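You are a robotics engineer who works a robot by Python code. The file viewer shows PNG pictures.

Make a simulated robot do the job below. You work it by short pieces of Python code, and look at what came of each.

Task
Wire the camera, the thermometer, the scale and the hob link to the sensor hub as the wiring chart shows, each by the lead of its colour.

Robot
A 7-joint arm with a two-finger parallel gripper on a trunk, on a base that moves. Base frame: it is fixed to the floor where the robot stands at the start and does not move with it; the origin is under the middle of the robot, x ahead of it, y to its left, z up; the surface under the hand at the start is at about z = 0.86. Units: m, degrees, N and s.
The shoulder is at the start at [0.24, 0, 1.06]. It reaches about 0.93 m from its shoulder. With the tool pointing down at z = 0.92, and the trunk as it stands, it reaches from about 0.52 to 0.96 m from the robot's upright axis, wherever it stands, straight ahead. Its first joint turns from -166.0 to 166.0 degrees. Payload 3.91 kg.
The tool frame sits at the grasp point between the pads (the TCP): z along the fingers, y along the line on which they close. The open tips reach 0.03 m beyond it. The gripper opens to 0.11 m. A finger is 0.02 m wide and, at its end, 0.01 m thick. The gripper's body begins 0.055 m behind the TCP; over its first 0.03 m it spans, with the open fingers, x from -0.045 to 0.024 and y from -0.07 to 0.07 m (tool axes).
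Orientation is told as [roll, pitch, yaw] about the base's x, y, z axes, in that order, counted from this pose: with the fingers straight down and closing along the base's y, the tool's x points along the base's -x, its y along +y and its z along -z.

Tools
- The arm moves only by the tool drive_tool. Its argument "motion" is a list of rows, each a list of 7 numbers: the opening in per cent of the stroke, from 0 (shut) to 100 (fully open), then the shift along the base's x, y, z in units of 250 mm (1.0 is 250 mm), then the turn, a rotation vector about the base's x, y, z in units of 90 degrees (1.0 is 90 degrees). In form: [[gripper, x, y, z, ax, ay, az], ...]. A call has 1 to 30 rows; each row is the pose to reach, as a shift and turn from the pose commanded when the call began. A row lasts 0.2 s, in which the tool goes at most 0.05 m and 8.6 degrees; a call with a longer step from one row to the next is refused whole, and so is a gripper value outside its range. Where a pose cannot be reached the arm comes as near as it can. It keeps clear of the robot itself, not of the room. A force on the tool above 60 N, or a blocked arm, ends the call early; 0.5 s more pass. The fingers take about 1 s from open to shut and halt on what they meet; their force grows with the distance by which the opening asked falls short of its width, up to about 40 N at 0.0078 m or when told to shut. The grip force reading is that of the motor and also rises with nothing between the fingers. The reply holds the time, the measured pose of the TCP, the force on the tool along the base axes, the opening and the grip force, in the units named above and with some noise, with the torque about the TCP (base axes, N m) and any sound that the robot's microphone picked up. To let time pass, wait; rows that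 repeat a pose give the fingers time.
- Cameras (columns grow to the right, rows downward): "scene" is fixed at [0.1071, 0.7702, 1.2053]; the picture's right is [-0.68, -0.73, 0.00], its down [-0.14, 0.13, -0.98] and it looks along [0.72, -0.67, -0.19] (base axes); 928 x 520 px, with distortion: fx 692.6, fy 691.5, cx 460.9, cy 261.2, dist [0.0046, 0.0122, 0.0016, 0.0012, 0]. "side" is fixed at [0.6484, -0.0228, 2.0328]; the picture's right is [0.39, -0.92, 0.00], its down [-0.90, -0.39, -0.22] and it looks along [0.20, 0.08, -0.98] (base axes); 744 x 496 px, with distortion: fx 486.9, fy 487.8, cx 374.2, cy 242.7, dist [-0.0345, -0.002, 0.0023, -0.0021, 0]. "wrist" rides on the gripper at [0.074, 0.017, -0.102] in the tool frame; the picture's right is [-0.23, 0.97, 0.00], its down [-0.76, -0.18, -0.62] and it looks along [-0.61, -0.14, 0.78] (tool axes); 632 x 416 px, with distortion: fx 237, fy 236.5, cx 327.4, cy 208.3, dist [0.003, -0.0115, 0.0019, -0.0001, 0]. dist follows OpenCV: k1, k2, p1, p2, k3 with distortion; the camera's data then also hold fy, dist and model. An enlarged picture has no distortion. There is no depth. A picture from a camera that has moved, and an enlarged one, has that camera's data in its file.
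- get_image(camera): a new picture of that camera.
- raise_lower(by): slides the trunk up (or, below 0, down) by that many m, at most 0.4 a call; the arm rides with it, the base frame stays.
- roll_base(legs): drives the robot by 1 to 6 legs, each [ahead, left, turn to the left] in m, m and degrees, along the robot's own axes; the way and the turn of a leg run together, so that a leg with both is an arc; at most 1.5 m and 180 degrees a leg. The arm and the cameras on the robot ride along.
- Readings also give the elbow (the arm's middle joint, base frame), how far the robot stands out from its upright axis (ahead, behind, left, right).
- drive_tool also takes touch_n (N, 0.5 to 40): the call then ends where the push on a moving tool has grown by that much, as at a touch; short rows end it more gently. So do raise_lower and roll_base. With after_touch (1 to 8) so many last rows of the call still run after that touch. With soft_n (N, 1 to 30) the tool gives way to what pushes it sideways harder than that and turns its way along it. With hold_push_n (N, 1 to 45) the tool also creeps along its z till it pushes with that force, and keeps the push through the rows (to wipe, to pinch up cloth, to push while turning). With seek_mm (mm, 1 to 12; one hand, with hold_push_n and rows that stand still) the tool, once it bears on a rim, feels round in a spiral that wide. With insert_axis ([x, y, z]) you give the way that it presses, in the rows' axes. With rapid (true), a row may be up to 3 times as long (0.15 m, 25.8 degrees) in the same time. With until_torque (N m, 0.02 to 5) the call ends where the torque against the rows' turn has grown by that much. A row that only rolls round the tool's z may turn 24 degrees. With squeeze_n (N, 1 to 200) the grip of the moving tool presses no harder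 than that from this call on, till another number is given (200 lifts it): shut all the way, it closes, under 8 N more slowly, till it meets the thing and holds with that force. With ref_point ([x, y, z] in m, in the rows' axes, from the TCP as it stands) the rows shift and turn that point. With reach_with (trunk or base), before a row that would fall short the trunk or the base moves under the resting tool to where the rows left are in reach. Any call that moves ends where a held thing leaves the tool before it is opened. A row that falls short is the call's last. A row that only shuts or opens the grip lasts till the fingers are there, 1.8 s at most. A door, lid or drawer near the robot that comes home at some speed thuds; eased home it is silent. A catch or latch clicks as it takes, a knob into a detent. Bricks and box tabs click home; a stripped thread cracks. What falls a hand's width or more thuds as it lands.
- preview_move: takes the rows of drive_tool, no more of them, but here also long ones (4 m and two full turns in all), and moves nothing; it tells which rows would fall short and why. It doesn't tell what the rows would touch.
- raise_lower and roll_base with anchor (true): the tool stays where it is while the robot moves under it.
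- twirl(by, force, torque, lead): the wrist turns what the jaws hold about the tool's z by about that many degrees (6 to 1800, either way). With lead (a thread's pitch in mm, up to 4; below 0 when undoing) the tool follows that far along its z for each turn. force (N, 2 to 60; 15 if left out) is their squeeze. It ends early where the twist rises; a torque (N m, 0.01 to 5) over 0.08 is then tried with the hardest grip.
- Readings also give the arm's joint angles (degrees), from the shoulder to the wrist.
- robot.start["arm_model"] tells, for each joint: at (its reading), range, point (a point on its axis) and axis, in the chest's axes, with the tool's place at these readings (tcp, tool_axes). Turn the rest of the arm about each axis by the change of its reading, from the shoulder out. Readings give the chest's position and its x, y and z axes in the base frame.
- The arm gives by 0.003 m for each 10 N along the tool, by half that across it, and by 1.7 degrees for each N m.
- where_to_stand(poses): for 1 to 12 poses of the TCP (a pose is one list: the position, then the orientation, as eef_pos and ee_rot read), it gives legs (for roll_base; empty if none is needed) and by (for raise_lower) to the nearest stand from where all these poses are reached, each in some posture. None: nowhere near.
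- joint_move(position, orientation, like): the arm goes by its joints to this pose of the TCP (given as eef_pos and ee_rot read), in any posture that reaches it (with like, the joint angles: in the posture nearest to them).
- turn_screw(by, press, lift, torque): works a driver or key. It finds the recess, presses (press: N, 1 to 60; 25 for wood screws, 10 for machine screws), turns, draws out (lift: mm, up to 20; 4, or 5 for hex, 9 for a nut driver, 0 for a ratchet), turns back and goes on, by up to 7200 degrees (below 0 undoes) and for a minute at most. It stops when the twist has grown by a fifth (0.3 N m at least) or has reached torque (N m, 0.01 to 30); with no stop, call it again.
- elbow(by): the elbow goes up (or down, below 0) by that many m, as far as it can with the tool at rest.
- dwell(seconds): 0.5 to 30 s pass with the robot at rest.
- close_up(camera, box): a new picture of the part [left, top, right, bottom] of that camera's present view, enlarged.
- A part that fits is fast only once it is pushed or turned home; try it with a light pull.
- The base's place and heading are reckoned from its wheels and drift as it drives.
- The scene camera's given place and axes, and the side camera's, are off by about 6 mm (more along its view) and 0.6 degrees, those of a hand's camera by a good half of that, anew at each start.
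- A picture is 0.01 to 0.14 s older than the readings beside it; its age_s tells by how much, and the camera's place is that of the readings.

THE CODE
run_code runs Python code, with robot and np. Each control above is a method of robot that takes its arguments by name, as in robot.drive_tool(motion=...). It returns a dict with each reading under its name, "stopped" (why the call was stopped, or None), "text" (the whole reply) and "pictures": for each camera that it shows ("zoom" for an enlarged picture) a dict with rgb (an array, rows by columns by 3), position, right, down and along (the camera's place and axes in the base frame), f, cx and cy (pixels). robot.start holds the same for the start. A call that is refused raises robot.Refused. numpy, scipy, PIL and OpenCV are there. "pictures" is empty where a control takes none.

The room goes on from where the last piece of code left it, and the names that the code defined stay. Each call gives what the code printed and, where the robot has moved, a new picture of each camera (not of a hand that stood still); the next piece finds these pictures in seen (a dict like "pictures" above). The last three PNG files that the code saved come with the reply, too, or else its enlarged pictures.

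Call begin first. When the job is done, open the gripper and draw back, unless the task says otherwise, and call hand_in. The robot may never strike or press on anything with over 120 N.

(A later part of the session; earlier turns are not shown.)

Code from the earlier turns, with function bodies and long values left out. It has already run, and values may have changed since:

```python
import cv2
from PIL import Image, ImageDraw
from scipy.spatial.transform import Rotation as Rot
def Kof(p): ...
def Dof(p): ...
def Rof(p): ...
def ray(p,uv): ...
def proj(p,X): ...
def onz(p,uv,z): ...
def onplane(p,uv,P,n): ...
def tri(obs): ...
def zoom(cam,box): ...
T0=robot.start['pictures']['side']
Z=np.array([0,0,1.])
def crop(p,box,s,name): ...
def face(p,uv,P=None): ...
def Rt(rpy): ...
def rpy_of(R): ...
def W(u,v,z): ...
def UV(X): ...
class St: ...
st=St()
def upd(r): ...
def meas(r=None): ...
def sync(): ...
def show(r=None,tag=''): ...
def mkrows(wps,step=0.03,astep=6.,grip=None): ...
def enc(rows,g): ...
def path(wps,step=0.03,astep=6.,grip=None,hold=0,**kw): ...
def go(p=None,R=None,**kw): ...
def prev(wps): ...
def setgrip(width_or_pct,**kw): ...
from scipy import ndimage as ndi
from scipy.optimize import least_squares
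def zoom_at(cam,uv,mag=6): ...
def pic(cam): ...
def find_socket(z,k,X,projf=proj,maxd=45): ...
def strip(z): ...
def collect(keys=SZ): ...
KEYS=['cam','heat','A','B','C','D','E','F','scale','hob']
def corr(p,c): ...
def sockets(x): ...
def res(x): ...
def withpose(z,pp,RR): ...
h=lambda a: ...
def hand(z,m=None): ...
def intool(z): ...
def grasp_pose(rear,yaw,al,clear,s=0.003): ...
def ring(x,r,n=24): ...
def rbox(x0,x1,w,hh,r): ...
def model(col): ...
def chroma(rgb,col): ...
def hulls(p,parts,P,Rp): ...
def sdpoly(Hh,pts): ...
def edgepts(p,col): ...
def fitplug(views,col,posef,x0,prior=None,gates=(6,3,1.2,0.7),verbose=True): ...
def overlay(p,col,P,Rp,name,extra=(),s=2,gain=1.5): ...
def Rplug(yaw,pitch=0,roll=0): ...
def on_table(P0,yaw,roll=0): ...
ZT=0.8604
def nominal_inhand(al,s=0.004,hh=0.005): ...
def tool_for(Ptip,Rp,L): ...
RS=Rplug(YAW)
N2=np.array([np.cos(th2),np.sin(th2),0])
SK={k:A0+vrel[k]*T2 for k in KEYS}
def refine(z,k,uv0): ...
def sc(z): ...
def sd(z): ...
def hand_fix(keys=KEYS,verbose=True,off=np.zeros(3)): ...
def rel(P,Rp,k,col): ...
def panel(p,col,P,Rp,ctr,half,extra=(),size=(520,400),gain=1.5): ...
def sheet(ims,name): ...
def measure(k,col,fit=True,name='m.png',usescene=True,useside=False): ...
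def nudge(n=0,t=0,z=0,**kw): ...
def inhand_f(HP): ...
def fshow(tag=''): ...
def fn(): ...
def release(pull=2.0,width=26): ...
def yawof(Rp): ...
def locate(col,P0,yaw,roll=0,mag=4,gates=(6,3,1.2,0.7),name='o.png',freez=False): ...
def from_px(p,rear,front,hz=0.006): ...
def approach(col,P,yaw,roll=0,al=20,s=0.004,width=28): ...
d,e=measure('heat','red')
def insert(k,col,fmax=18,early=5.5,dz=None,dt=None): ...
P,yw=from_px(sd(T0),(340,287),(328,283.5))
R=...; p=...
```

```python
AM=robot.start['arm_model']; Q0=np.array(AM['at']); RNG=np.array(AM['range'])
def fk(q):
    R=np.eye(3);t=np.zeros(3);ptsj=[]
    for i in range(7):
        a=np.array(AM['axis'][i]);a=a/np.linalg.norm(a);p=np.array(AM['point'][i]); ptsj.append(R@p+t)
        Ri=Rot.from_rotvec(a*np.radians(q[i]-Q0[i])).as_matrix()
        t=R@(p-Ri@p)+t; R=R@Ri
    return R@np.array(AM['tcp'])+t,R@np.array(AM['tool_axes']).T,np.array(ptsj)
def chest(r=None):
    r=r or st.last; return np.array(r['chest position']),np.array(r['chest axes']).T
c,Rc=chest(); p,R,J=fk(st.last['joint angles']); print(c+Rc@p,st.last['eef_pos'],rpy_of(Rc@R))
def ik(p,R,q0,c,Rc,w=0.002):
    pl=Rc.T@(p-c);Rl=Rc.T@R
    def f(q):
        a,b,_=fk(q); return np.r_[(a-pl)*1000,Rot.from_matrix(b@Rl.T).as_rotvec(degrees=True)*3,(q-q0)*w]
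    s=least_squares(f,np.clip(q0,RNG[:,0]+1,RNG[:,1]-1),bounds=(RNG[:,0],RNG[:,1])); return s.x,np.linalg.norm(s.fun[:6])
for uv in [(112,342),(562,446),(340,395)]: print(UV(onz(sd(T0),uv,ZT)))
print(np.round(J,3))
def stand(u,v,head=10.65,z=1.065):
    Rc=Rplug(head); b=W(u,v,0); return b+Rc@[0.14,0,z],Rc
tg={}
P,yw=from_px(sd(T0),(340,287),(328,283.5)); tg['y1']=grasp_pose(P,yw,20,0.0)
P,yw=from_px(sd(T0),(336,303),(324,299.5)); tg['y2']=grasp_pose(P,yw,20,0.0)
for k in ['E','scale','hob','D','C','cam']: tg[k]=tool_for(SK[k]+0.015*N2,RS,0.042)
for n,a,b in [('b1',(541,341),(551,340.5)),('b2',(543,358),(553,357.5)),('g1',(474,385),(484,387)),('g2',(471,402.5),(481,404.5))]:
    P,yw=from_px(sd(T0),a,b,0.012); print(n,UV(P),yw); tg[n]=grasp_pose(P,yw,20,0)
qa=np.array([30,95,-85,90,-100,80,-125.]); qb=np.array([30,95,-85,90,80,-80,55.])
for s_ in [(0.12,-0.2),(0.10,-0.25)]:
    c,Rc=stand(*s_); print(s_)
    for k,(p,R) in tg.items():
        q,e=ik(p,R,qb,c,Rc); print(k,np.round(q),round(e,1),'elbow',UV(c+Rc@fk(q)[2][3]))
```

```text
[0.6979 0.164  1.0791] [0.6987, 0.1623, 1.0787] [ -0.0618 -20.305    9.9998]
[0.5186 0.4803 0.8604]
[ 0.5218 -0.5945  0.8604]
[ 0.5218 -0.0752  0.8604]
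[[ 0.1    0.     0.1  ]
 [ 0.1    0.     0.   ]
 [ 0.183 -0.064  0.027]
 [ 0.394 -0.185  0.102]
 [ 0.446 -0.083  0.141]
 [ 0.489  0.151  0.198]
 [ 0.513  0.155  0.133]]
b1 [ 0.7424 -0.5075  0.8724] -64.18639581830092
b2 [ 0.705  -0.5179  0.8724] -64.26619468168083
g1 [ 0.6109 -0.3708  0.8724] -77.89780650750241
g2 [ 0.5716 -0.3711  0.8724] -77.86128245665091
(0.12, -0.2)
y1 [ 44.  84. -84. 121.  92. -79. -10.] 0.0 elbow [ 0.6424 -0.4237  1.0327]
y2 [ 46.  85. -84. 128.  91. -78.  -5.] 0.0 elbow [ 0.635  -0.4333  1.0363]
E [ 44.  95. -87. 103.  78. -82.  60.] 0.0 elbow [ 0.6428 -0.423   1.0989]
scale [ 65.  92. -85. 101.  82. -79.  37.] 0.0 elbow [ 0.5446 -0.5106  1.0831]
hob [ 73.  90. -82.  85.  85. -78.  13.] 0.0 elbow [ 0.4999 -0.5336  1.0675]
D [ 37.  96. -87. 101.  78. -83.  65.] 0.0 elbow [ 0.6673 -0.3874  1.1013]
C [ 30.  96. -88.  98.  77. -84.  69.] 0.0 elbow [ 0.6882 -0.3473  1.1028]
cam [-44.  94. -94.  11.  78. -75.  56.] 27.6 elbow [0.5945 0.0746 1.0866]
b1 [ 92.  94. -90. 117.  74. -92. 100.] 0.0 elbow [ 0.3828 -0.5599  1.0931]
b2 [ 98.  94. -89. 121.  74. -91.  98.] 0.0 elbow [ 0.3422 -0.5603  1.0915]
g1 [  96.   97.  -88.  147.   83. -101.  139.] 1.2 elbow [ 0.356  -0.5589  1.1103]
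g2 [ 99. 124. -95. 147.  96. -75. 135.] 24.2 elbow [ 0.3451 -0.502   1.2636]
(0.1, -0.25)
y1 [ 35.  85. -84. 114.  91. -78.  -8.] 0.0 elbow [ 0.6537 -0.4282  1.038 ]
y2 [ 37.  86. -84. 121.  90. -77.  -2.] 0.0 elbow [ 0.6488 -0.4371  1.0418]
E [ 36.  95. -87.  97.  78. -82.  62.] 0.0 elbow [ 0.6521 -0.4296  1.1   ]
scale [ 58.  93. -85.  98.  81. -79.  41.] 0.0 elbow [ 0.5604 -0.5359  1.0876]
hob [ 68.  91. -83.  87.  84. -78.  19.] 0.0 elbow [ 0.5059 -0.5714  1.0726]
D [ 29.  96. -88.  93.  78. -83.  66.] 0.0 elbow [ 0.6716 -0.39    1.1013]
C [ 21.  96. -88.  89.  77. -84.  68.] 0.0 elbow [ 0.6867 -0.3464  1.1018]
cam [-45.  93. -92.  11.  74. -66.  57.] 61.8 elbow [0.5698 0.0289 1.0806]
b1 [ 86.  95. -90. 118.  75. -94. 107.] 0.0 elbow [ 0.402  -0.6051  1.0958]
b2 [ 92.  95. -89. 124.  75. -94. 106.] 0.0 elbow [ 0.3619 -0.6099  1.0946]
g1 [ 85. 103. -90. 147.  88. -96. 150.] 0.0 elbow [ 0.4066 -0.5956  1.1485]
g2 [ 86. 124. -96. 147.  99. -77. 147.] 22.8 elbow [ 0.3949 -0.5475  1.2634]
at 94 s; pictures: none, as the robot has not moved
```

```python
r=go(W(0.66,0.03,1.2),[0,-45,25],step=0.035,hold=1); show()
q=np.array(st.last['joint angles']); like=q.copy(); like[4]+=180; like[5]*=-1; like[6]+=180
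try:
    r=upd(robot.joint_move(position=[float(v) for v in st.p],orientation=[0,-45,25],like=[float(v) for v in like])); show(); print(r['text'])
except robot.Refused as ex: print('refused',ex)
```

```text
t 95.7 uvz [0.6587 0.029  1.1989] rot [0.2, -45.1, 24.7] F(uvz) [-1.1  0.2 -0.9] M [-0.01, 0.0, 0.03] w 0.0284 gf 0.0 q [48.0, 104.8, -48.4, 125.6, -91.5, 89.7, -121.9]  
 t 100.9 uvz [0.6595 0.0299 1.1997] rot [0.1, -45.2, 24.9] F(uvz) [-0.6  0.1  0.3] M [0.0, 0.0, -0.05] w 0.0284 gf 0.1 q [46.0, 103.1, -47.5, 125.2, 87.1, -92.4, 57.9]  
time: 100.9
eef_pos: [0.6426, 0.1513, 1.1997]
ee_rot: [0.1, -45.2, 24.9]
force: [-0.6, 0.0, 0.3]
moment: [0.0, 0.0, -0.05]
width: 0.0284
gripper_force: 0.1
joint angles: [46.0, 103.1, -47.5, 125.2, 87.1, -92.4, 57.9]
elbow: [0.4949, -0.231, 1.1795]
trunk travel left (down, up): [-0.589, 0.093]
robot x, y, heading: [0.0, 0.0005, -0.1]
stands out: [0.678, 0.34, 0.34, 0.34]
chest position: [0.1389, 0.0008, 1.0731]
chest axes: [[1.0, 0.0, 0.0], [0.0, 1.0, 0.0001], [0.0, -0.0001, 1.0]]
at 101 s; pictures: scene, wrist, side
```

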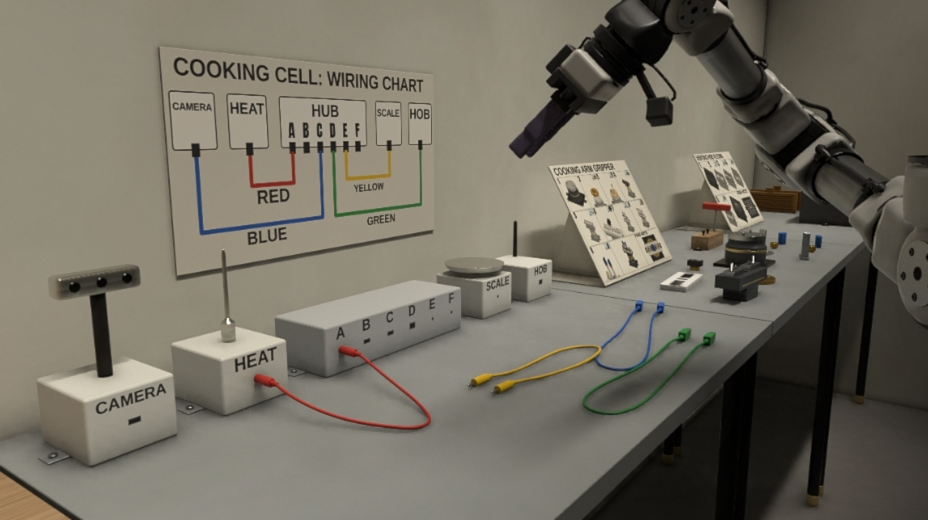

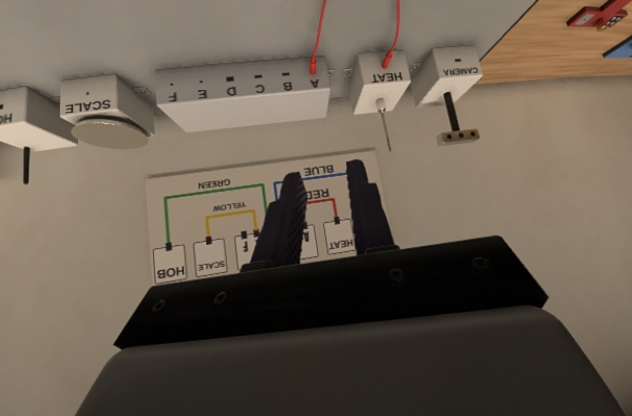

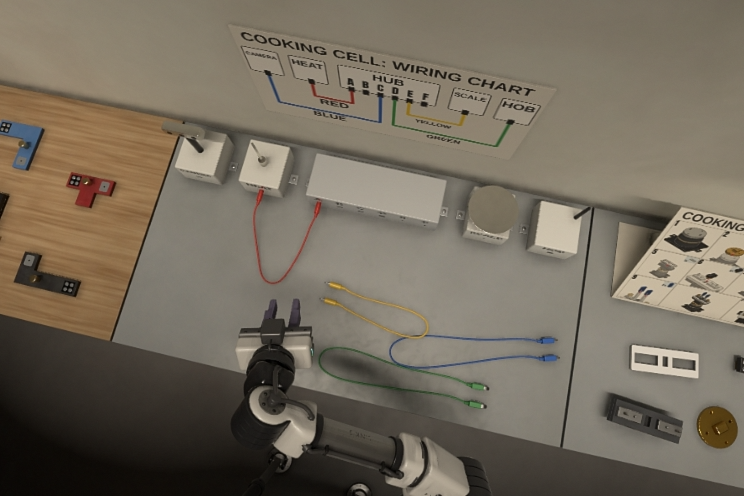

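```python
sync()
for s_ in [(0.115,-0.055)]:
    c,Rc=stand(*s_,z=1.075); print(s_)
    for k,(p,R) in tg.items():
        q,e=ik(p,R,qb,c,Rc); print(k,np.round(q),round(e,1),'elbow',UV(c+Rc@fk(q)[2][3]))
print(W(0.115,-0.055,0))
```

```text
(0.115, -0.055)
y1 [ 65.  80. -83. 123.  95. -84. -29.] 0.0 elbow [ 0.5368 -0.3622  1.0161]
y2 [ 69.  80. -84. 130.  95. -83. -26.] 0.0 elbow [ 0.5143 -0.3744  1.0162]
E [ 60.  93. -86. 102.  80. -78.  43.] 0.0 elbow [ 0.5667 -0.3477  1.0944]
scale [ 72.  89. -83.  87.  84. -77.  15.] 0.0 elbow [ 0.5008 -0.3861  1.0754]
hob [ 69.  88. -79.  58.  87. -79. -13.] 0.0 elbow [ 0.5145 -0.3797  1.0698]
D [ 54.  93. -87. 103.  79. -79.  50.] 0.0 elbow [ 0.5926 -0.3268  1.0984]
C [ 48.  94. -87. 103.  78. -80.  56.] 0.0 elbow [ 0.6194 -0.3005  1.1018]
cam [-12.  94. -91.  57.  75. -85.  70.] 0.0 elbow [0.6981 0.0565 1.1017]
b1 [ 94.  93. -92.  96.  74. -84.  78.] 0.0 elbow [ 0.364  -0.4161  1.0948]
b2 [100.  93. -91. 100.  74. -83.  76.] 0.0 elbow [ 0.3276 -0.4152  1.0949]
g1 [111.  94. -90. 132.  74. -94. 110.] 0.0 elbow [ 0.2622 -0.4037  1.1008]
g2 [118.  94. -90. 137.  74. -94. 108.] 0.0 elbow [ 0.2188 -0.3893  1.0978]
[ 0.1232 -0.0328  0.    ]
at 101 s; pictures: none, as the robot has not moved
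```

```python
st.CR=np.eye(3); st.Ct=np.zeros(3)
def meas(r=None):
    r=r or st.last; return st.CR@np.array(r['eef_pos'],float)+st.Ct,st.CR@Rt(r['ee_rot'])
def enc(rows,g):
    return [[float(g)]+[float(x) for x in st.CR.T@(p-st.p)/0.25]+[float(x) for x in st.CR.T@Rot.from_matrix(R@st.R.T).as_rotvec()/(np.pi/2)] for p,R in rows]
r=upd(robot.roll_base(legs=[[0,0,10.7],[0.115,-0.055,0]])); print(r['text']); sync()
r=go(W(0.82,-0.13,1.0),[0,-25,10.65],step=0.035,grip=100,hold=2); show()
p=hand(pic('wrist')); 
im=Image.fromarray(p['rgb']).resize((1264,832)); dr=ImageDraw.Draw(im)
for k in KEYS:
    u=proj(p,SK[k])*2; dr.ellipse([u[0]-3,u[1]-3,u[0]+3,u[1]+3],outline=(255,0,255))
im.save('o.png')
```

```text
time: 103.3
eef_pos: [0.725, 0.2352, 1.2004]
ee_rot: [0.0, -45.2, 35.5]
force: [-0.4, 0.5, -0.5]
moment: [0.0, -0.03, -0.04]
width: 0.0284
gripper_force: 0.1
joint angles: [46.1, 103.0, -47.5, 125.3, 87.1, -92.4, 57.8]
elbow: [0.6523, -0.1679, 1.1788]
trunk travel left (down, up): [-0.589, 0.094]
robot x, y, heading: [0.1218, -0.0344, 10.8]
stands out: [0.678, 0.34, 0.34, 0.34]
chest position: [0.2582, -0.0064, 1.073]
chest axes: [[0.9829, 0.1844, 0.0003], [-0.1844, 0.9829, -0.0001], [-0.0003, 0.0001, 1.0]]
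 t 105.8 uvz [ 0.82   -0.1324  0.9998] rot [0.0, -24.9, 10.9] F(uvz) [ 0.6 -0.3  0.5] M [-0.03, 0.04, 0.02] w 0.1098 gf 0.1 q [69.8, 86.9, -67.0, 122.4, 80.3, -95.3, 48.9]
at 106 s; pictures: scene, wrist, side, o.png
```

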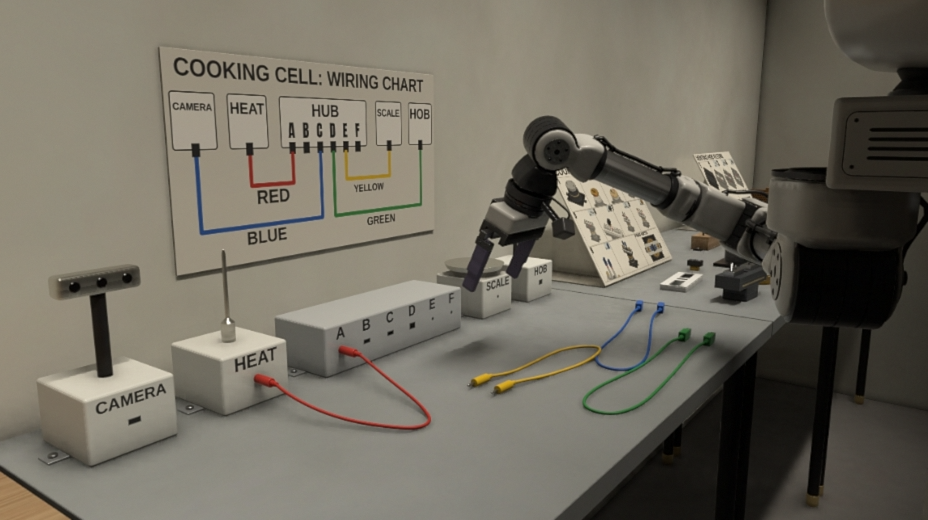

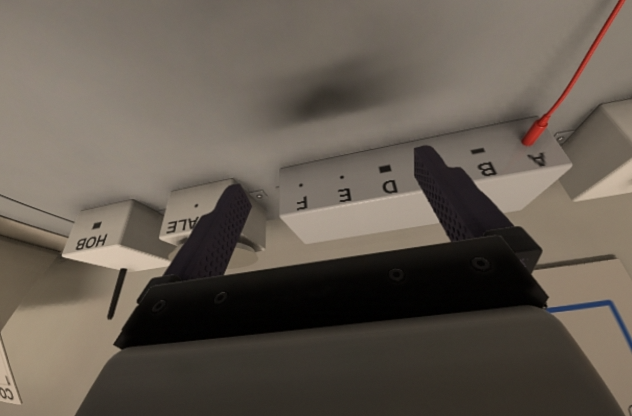

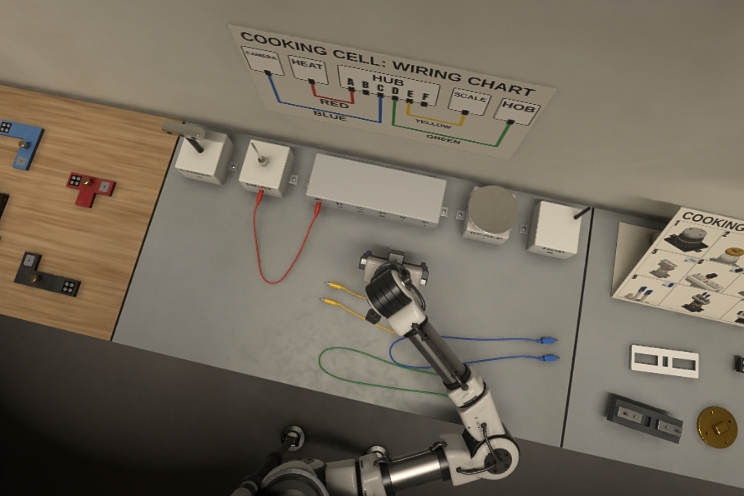

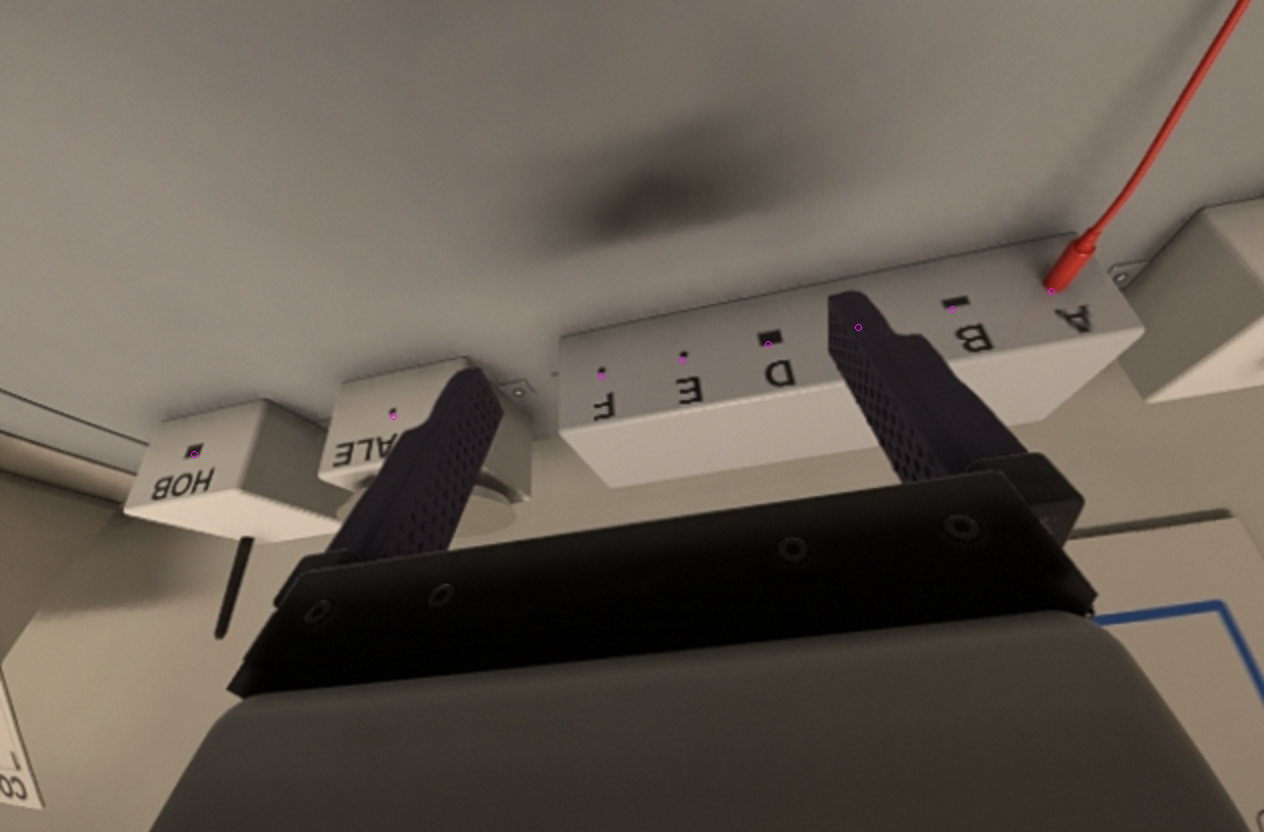

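```python
FREE=[k for k in KEYS if k not in('A','heat')]
ds=[]
for (u,v,z) in [(0.82,-0.13,1.0),(0.85,-0.21,0.97),(0.85,-0.35,0.97),(0.85,-0.07,0.97)]:
    r=go(W(u,v,z),[0,-22,10.9],step=0.03,hold=2); m=meas(); hp=hand_fix(FREE); ds.append(np.r_[hp[0]-m[0],Rot.from_matrix(hp[1]@m[1].T).as_rotvec(degrees=True)])
print(np.mean(ds,0))
```

```text
hand fix ['B', 'D', 'E', 'F', 'scale'] d uvz mm [ 4.7  -1.25  3.47] deg [ 0.   -0.06 -0.03] res [ 0.1  0.1 -0.2 -0.1  0.   0.   0.2  0.  -0.1  0. ]
hand fix ['B', 'C', 'D', 'F', 'hob'] d uvz mm [ 3.52 -1.25  1.06] deg [-0.01 -0.03  0.05] res [ 0.3  0.1 -0.1 -0.1 -0.5 -0.1  0.3  0.  -0.   0. ]
hand fix ['E', 'F', 'scale'] d uvz mm [ 2.73 -0.99  1.53] deg [-0.06 -0.04 -0.03] res [-0.2 -0.1  0.2  0.  -0.   0.1]
hand fix ['C', 'D', 'E', 'scale'] d uvz mm [ 3.33 -1.36  1.31] deg [-0.07 -0.04  0.05] res [ 0.1  0.1 -0.2 -0.1  0.2 -0.   0.   0.1]
[ 0.0037 -0.0005  0.0018 -0.0324 -0.0449  0.0134]
at 112 s; pictures: scene, wrist, side, 353_zoom.png, 354_zoom.png, 355_zoom.png
```

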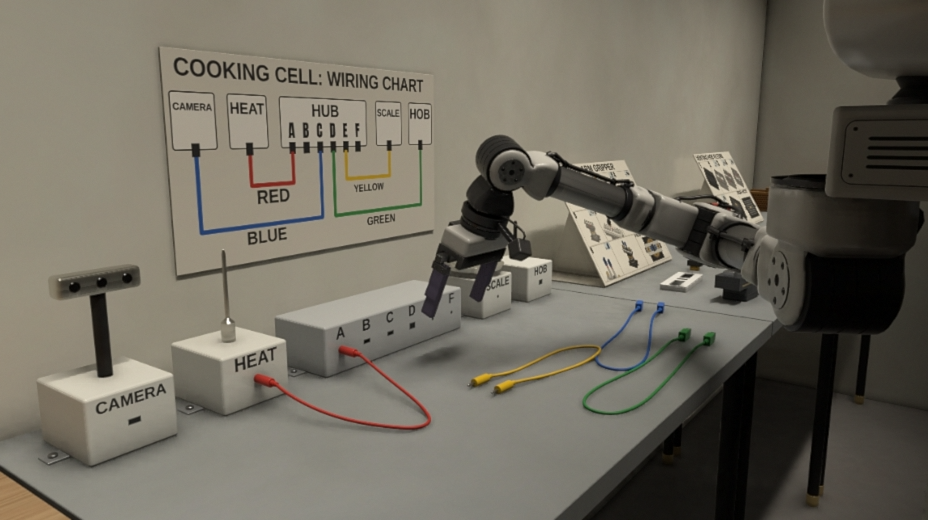

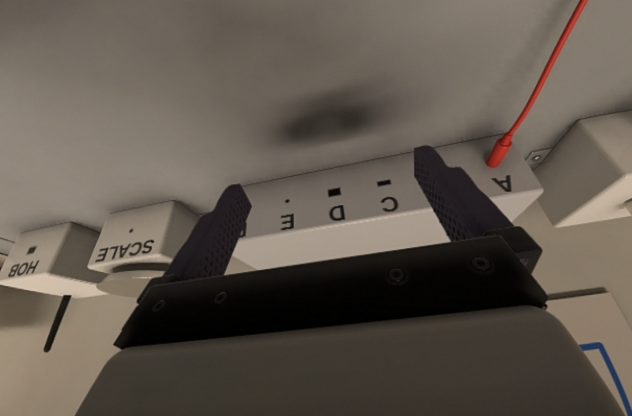

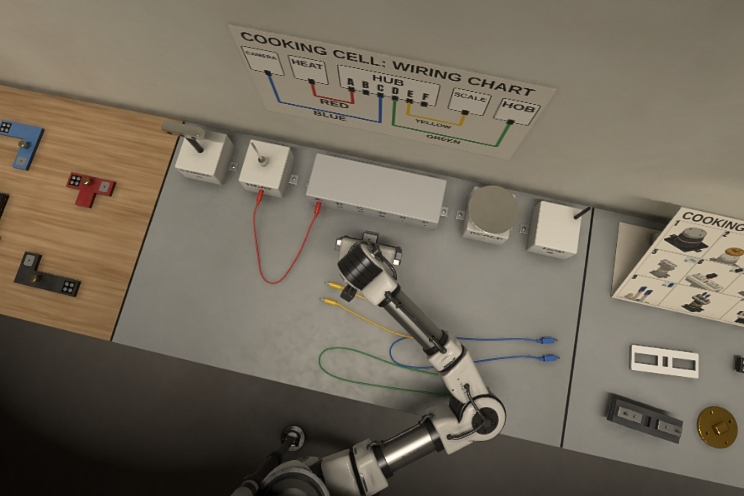

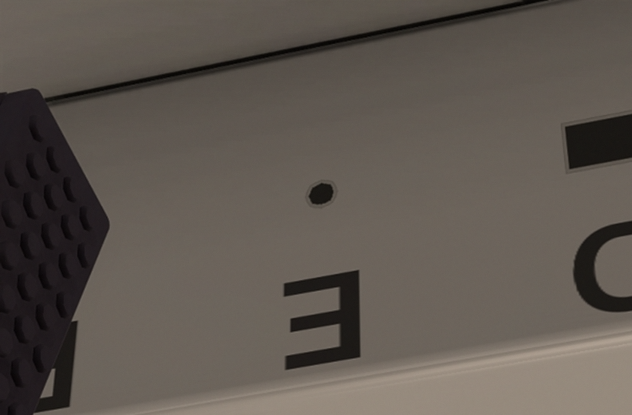

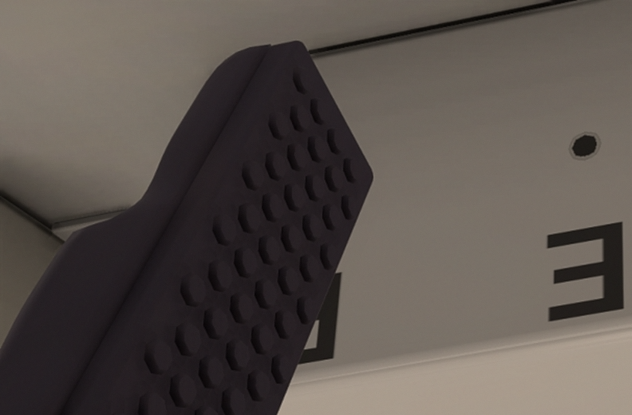

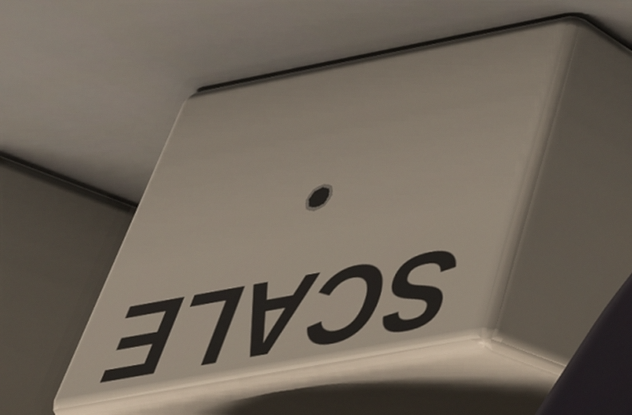

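```python
st.Ct=np.array([0.0037,-0.0005,0]); st.p=st.p+st.Ct; st.off=np.array([0,0,0.0013])
_hf=hand_fix
def hand_fix(keys=None,verbose=True,off=np.zeros(3)): return _hf(FREE if keys is None else keys,verbose,off)
P,yaw=from_px(sd(T0),(340,287),(328,283.5))
p,R=grasp_pose(P,yaw,20,0.05,0.004)
r=go(p,R,grip=28,step=0.02,hold=2); show()
P,yaw=locate('yellow',P,yaw); print(UV(P),yaw)
```

```text
t 115.7 uvz [ 0.7598 -0.0143  0.943 ] rot [0.0, -20.3, 97.2] F(uvz) [ 0.3 -1.1 -0.8] M [0.01, 0.0, 0.0] w 0.0309 gf 0.1 q [60.6, 77.8, -68.8, 121.8, 99.6, -96.1, -25.1]  
fit [ 0.93 -1.83 -0.38] n [385] rms mm 0.25
[ 0.7642 -0.0194  0.8664] 96.67682730213333
at 116 s; pictures: scene, wrist, side, o.png
```

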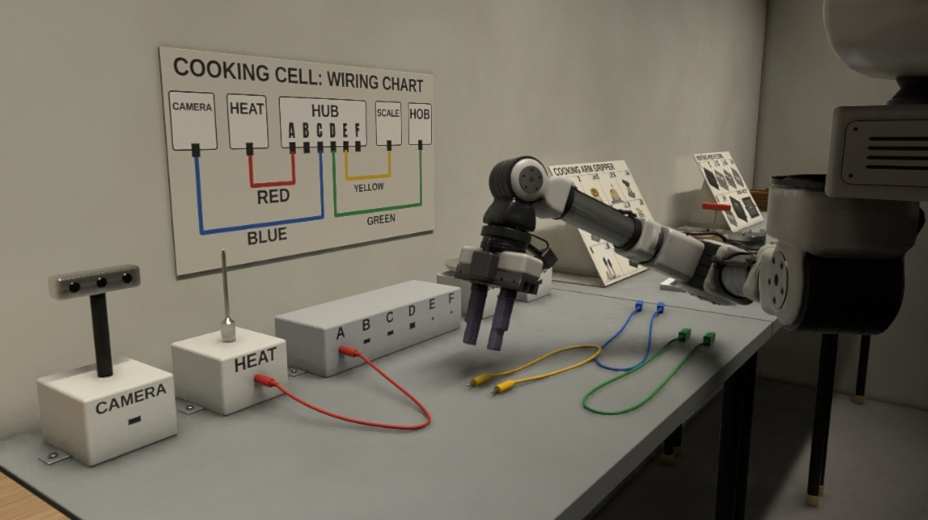

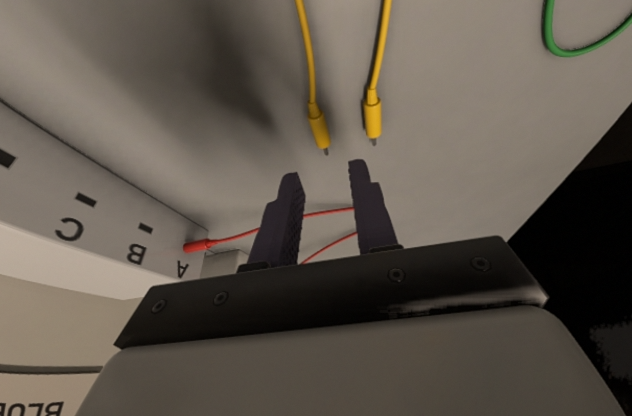

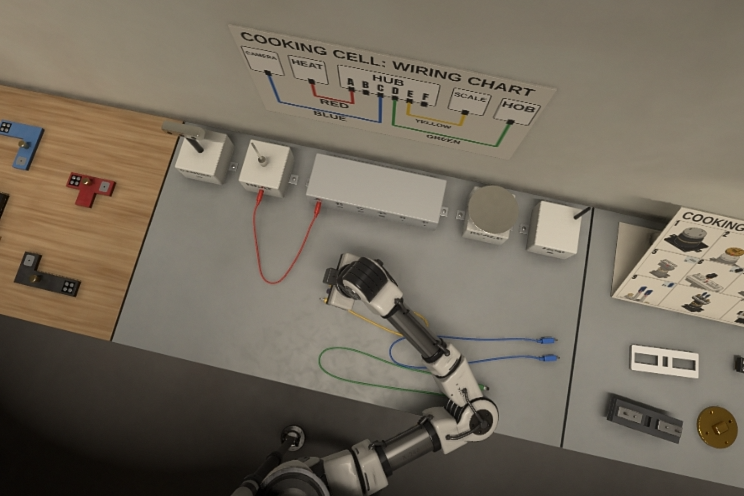

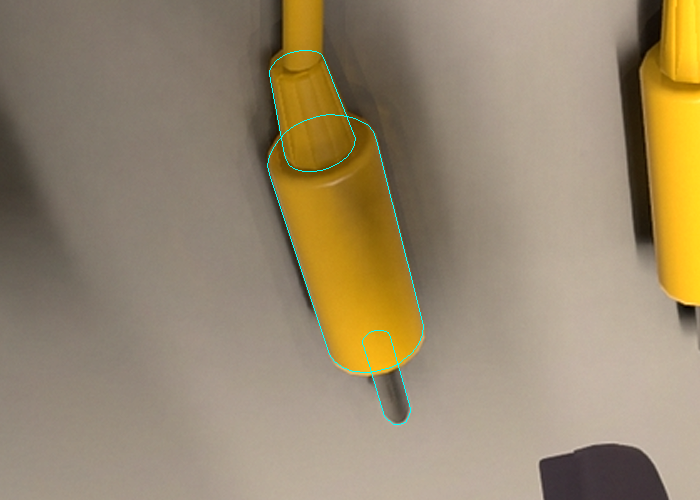

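```python
print(st.last['elbow'])
r=upd(robot.elbow(by=0.08)); show(); print(r['elbow'])
P,yaw=approach('yellow',P,yaw); print(st.last['elbow'])
```

```text
[0.6105, -0.2386, 0.9868]
 t 116.8 uvz [ 0.7599 -0.0143  0.9429] rot [0.1, -20.0, 97.2] F(uvz) [ 0.2  0.3 -0.1] M [0.01, 0.0, -0.01] w 0.0309 gf 0.1 q [64.5, 91.0, -76.4, 121.7, 107.5, -83.4, -28.0]  
[0.5981, -0.2576, 1.0607]
 t 117.7 uvz [ 0.7599 -0.0176  0.912 ] rot [-0.1, -20.1, 96.6] F(uvz) [-0.1 -0.3 -1.6] M [-0.01, 0.0, 0.01] w 0.0309 gf 0.1 q [65.2, 88.6, -79.5, 122.7, 103.9, -81.9, -28.0]  
fit [ 0.   -4.21 -0.09] n [391] rms mm 0.28
!! stopped: stopped in row 10: the force on the tool changed by as much as was asked; the commanded pose now lies on the row's line, as far along as the tool got
touch uvz [763.  -16.8 891.5] F(n,t,z) [ 0.7 -0.2  1.6] M [-0.01, -0.01, 0.03] w 0.0309 STOP {}
corner z 0.8598905754913025
 uvz [761.7 -17.2 893.2] F(n,t,z) [-0.4 -0.1  0. ] M [-0.01, 0.0, -0.02] w 0.0309  {}
fit [-0.08  3.77  0.18] n [445] rms mm 0.26
corner-rear mm [ 2.5 -1.2 -4.8] yaw diff 0.2
[0.5927, -0.2622, 1.0349]
at 122 s; pictures: scene, wrist, side, o.png
```

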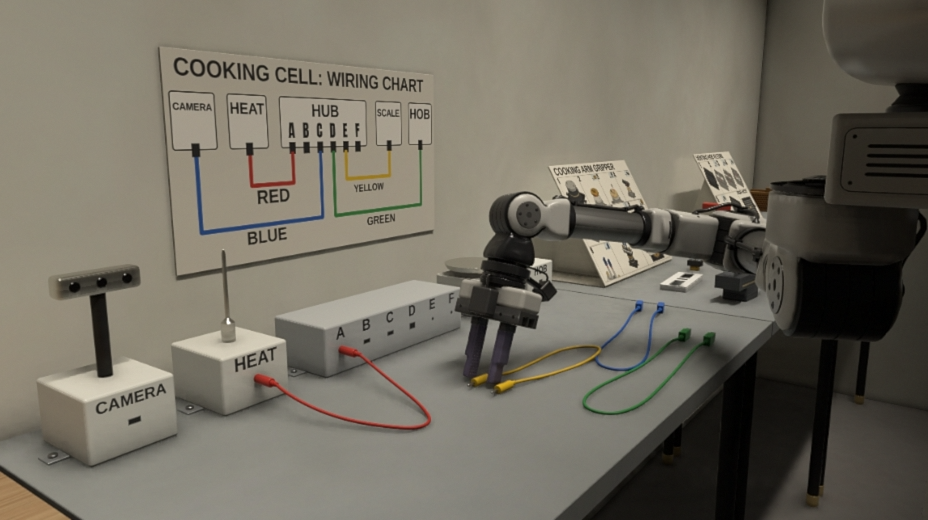

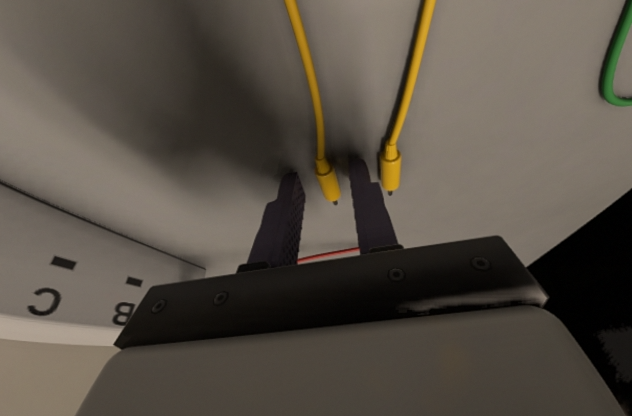

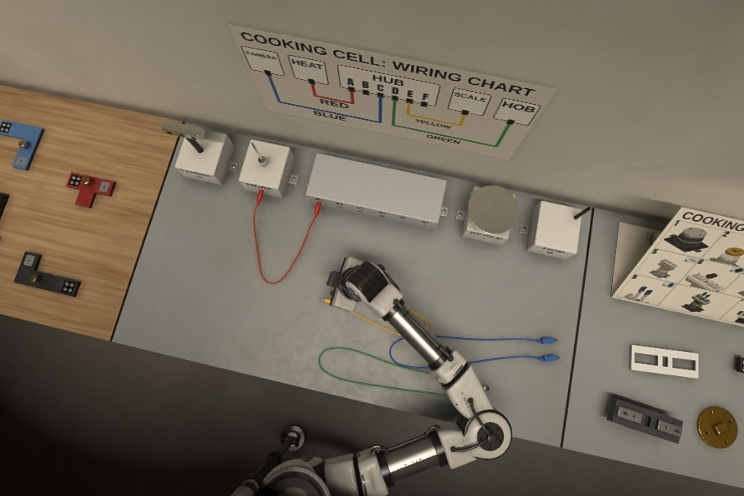

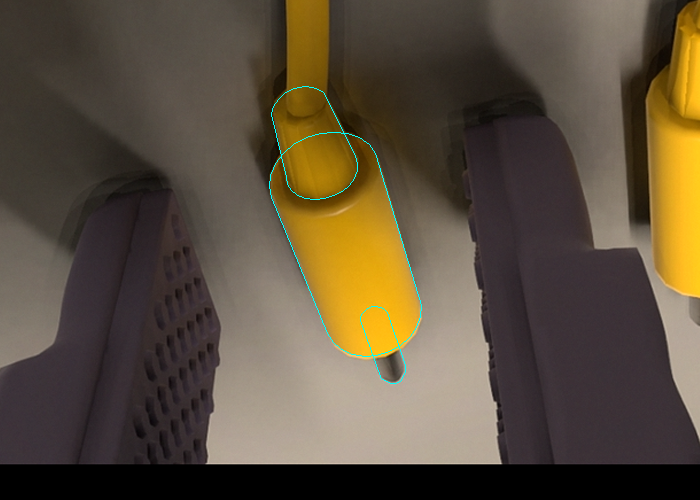

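```python
TH={'red':0.19,'yellow':0.24,'blue':0.13,'green':0.10}
def chroma(rgb,col):
    a=cv2.GaussianBlur(np.asarray(rgb).astype('float32'),(0,0),1.0); R_,G_,B_=a[...,0],a[...,1],a[...,2]; s=a.sum(2)+20
    m={'red':(R_-G_)/s,'yellow':(G_-B_)/s*(R_>G_),'blue':(B_-R_)/s,'green':(G_-np.maximum(R_,B_))/s}[col]>TH[col]
    fing=(B_>G_-0.5)&(R_>G_-1)&(s<260)&~m
    return m,ndi.binary_opening(fing,iterations=2)
r=go(st.p+Rplug(yaw)@[0.001,0.0012,0],hold=2)
r=setgrip(0); upd(robot.dwell(seconds=0.5)); show()
st.Ph,st.Rh=nominal_inhand(20,0.004,0.0045)
r=go(st.p+0.04*Z,step=0.01)
p,R=tool_for(SK['scale']-0.02*N2,RS,0.042)
r=path([(W(0.83,-0.07,0.935),Rt([0,-20,60])),(W(0.865,-0.17,0.935),Rt([0,-20,25])),(W(0.875,-0.32,0.93),R),(p,R)],step=0.018,hold=2); show()
d,e=measure('scale','yellow')
```

```text
t 123.6 uvz [ 0.7614 -0.0162  0.8929] rot [-0.1, -20.1, 96.6] F(uvz) [ 0.3 -0.2  0.6] M [0.02, 0.03, -0.03] w 0.0106 gf 39.4 q [65.4, 87.8, -82.0, 123.1, 102.0, -80.3, -28.4]  
 t 130.2 uvz [ 0.885  -0.3293  0.9235] rot [-0.3, -20.0, 10.8] F(uvz) [-0.1 -0.3  0.3] M [0.0, -0.01, -0.02] w 0.0106 gf 39.9 q [78.1, 95.5, -84.2, 94.3, 90.0, -76.2, 17.0]  
hand fix ['E', 'F', 'hob'] d uvz mm [-0.8   0.03  2.07] deg [0.12 0.02 0.02] res [ 0.1 -0.  -0.1  0.1  0.  -0. ]
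fit [-2.16  0.    1.07 -1.38  0.  ] n [148, 69] rms mm 0.35
tip-socket (n,t,z) mm [-20.7   -1.71   2.27] roll,pitch,yaw [-0.2 -1.4  0. ]
at 130 s; pictures: scene, wrist, side, m.png
```

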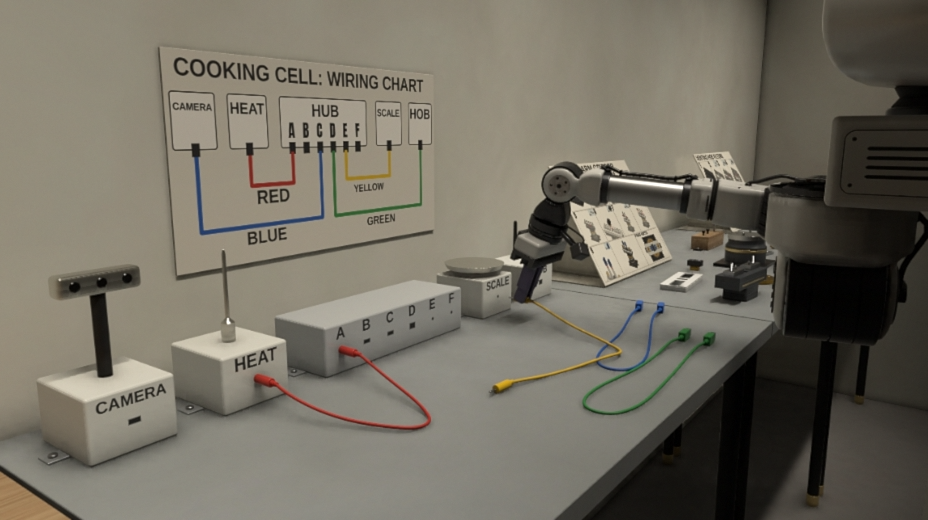

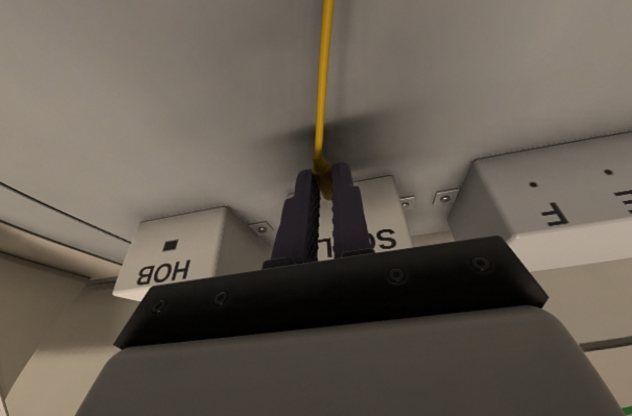

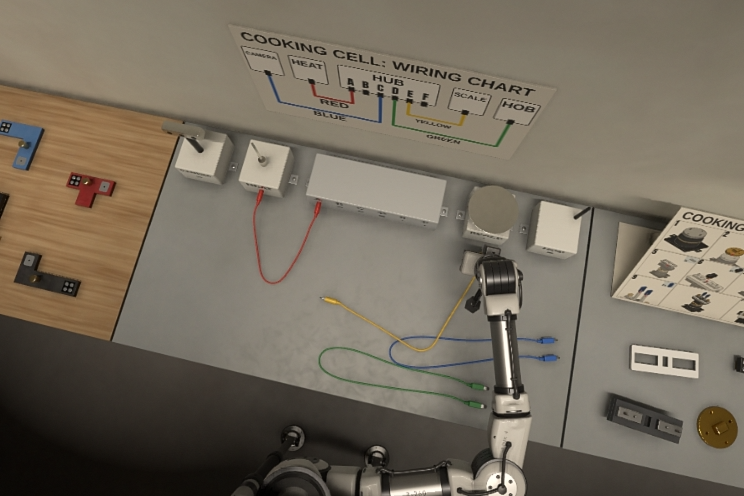

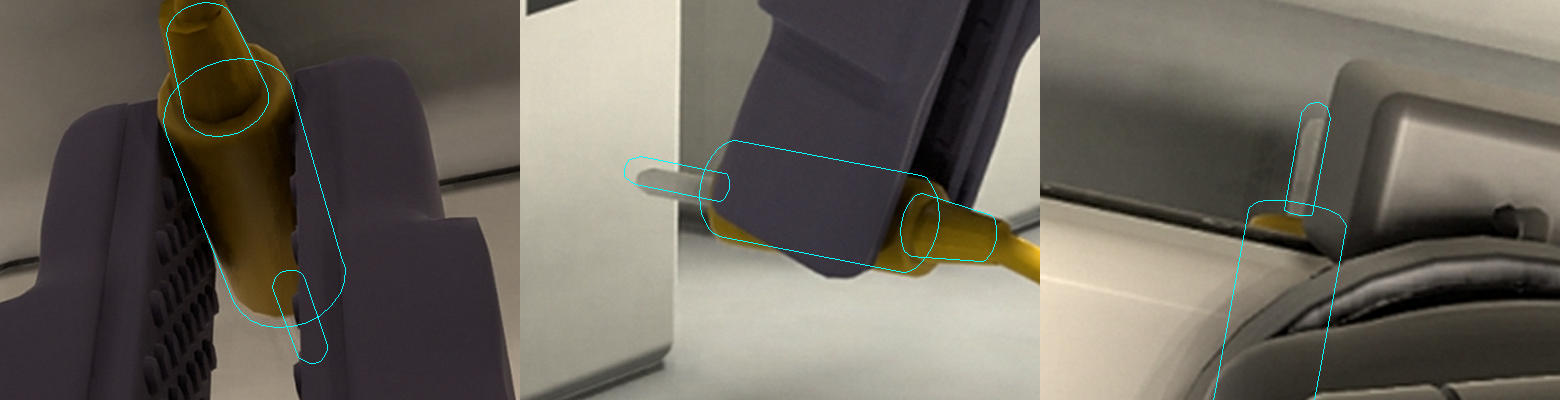

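```python
def showedges(views,col,name='e.png'):
    ims=[]
    for p in views:
        a=np.clip(np.asarray(p['rgb']).astype(float)*1.6,0,255).astype('uint8'); m,f=chroma(p['rgb'],col); a[f]=a[f]//2+np.array([0,0,80],'uint8')
        e=edgepts(p,col).astype(int); a[e[:,1],e[:,0]]=(0,255,255); ims.append(Image.fromarray(a))
    sheet(ims,name)
showedges(st.views[:2],'yellow')
```

```text
at 130 s; pictures: e.png
```

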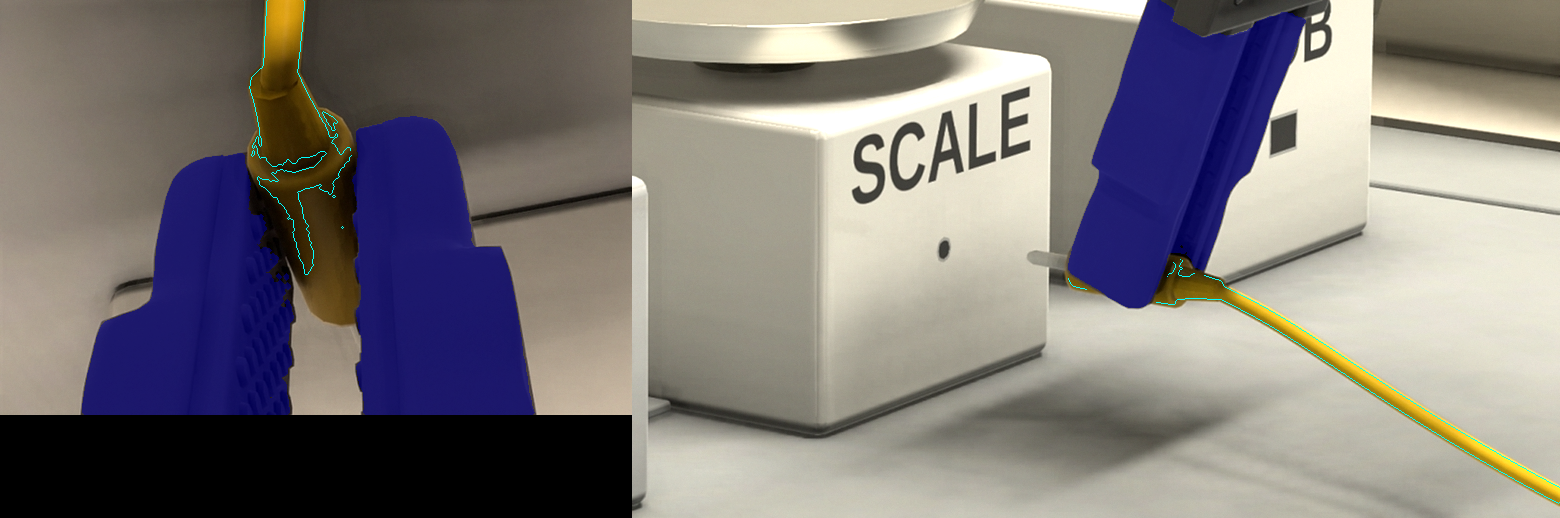

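```python
TH['yellow']=0.145; TH['red']=0.17
d,e=measure('scale','yellow'); showedges(st.views[:2],'yellow')
```

```text
hand fix ['E', 'F', 'hob'] d uvz mm [-0.8   0.04  2.07] deg [0.12 0.02 0.02] res [ 0.1 -0.  -0.1  0.1  0.  -0. ]
fit [-0.65  0.    0.73 -0.12  0.  ] n [226, 88] rms mm 0.29
tip-socket (n,t,z) mm [-22.22  -1.71   1.14] roll,pitch,yaw [-0.2 -0.1  0. ]
at 130 s; pictures: m.png, e.png
```

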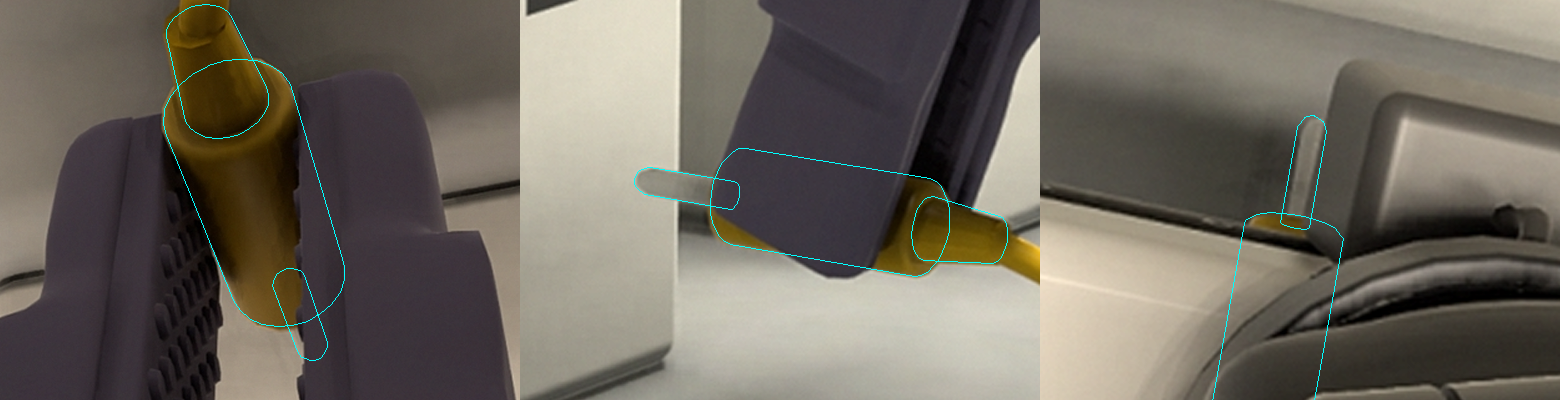

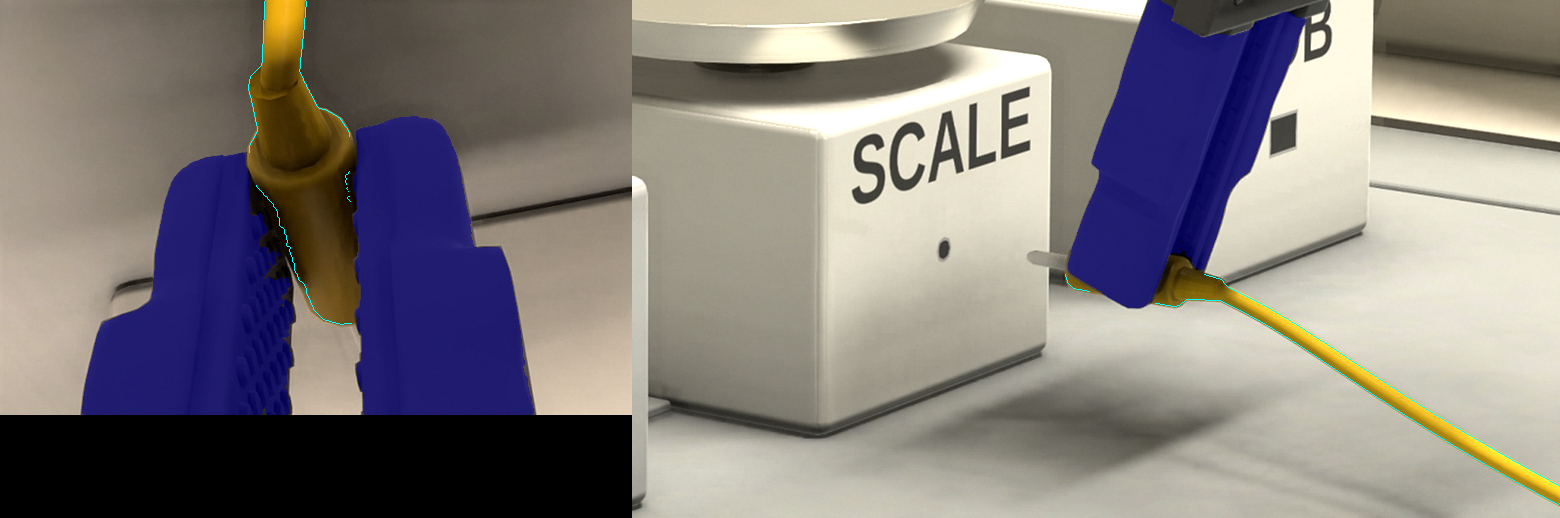

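```python
r=nudge(-4-d[0]*1000,-d[1]*1000,-d[2]*1000); show()
d,e=measure('scale','yellow')
```

```text
t 131.7 uvz [ 0.9047 -0.3263  0.9228] rot [-0.2, -20.0, 10.8] F(uvz) [0.3 0.3 0.7] M [-0.02, -0.01, 0.02] w 0.0106 gf 39.7 q [75.1, 95.7, -85.0, 90.6, 90.2, -75.6, 16.3]  
hand fix ['F', 'hob'] d uvz mm [-1.02 -0.82  1.98] deg [ 0.01  0.   -0.03] res [ 0.  0. -0. -0.]
fit [-0.37  0.    0.49 -0.44  0.  ] n [191, 86] rms mm 0.25
tip-socket (n,t,z) mm [-3.09  0.41  0.71] roll,pitch,yaw [-0.2 -0.4  0. ]
at 132 s; pictures: scene, wrist, side, m.png
```

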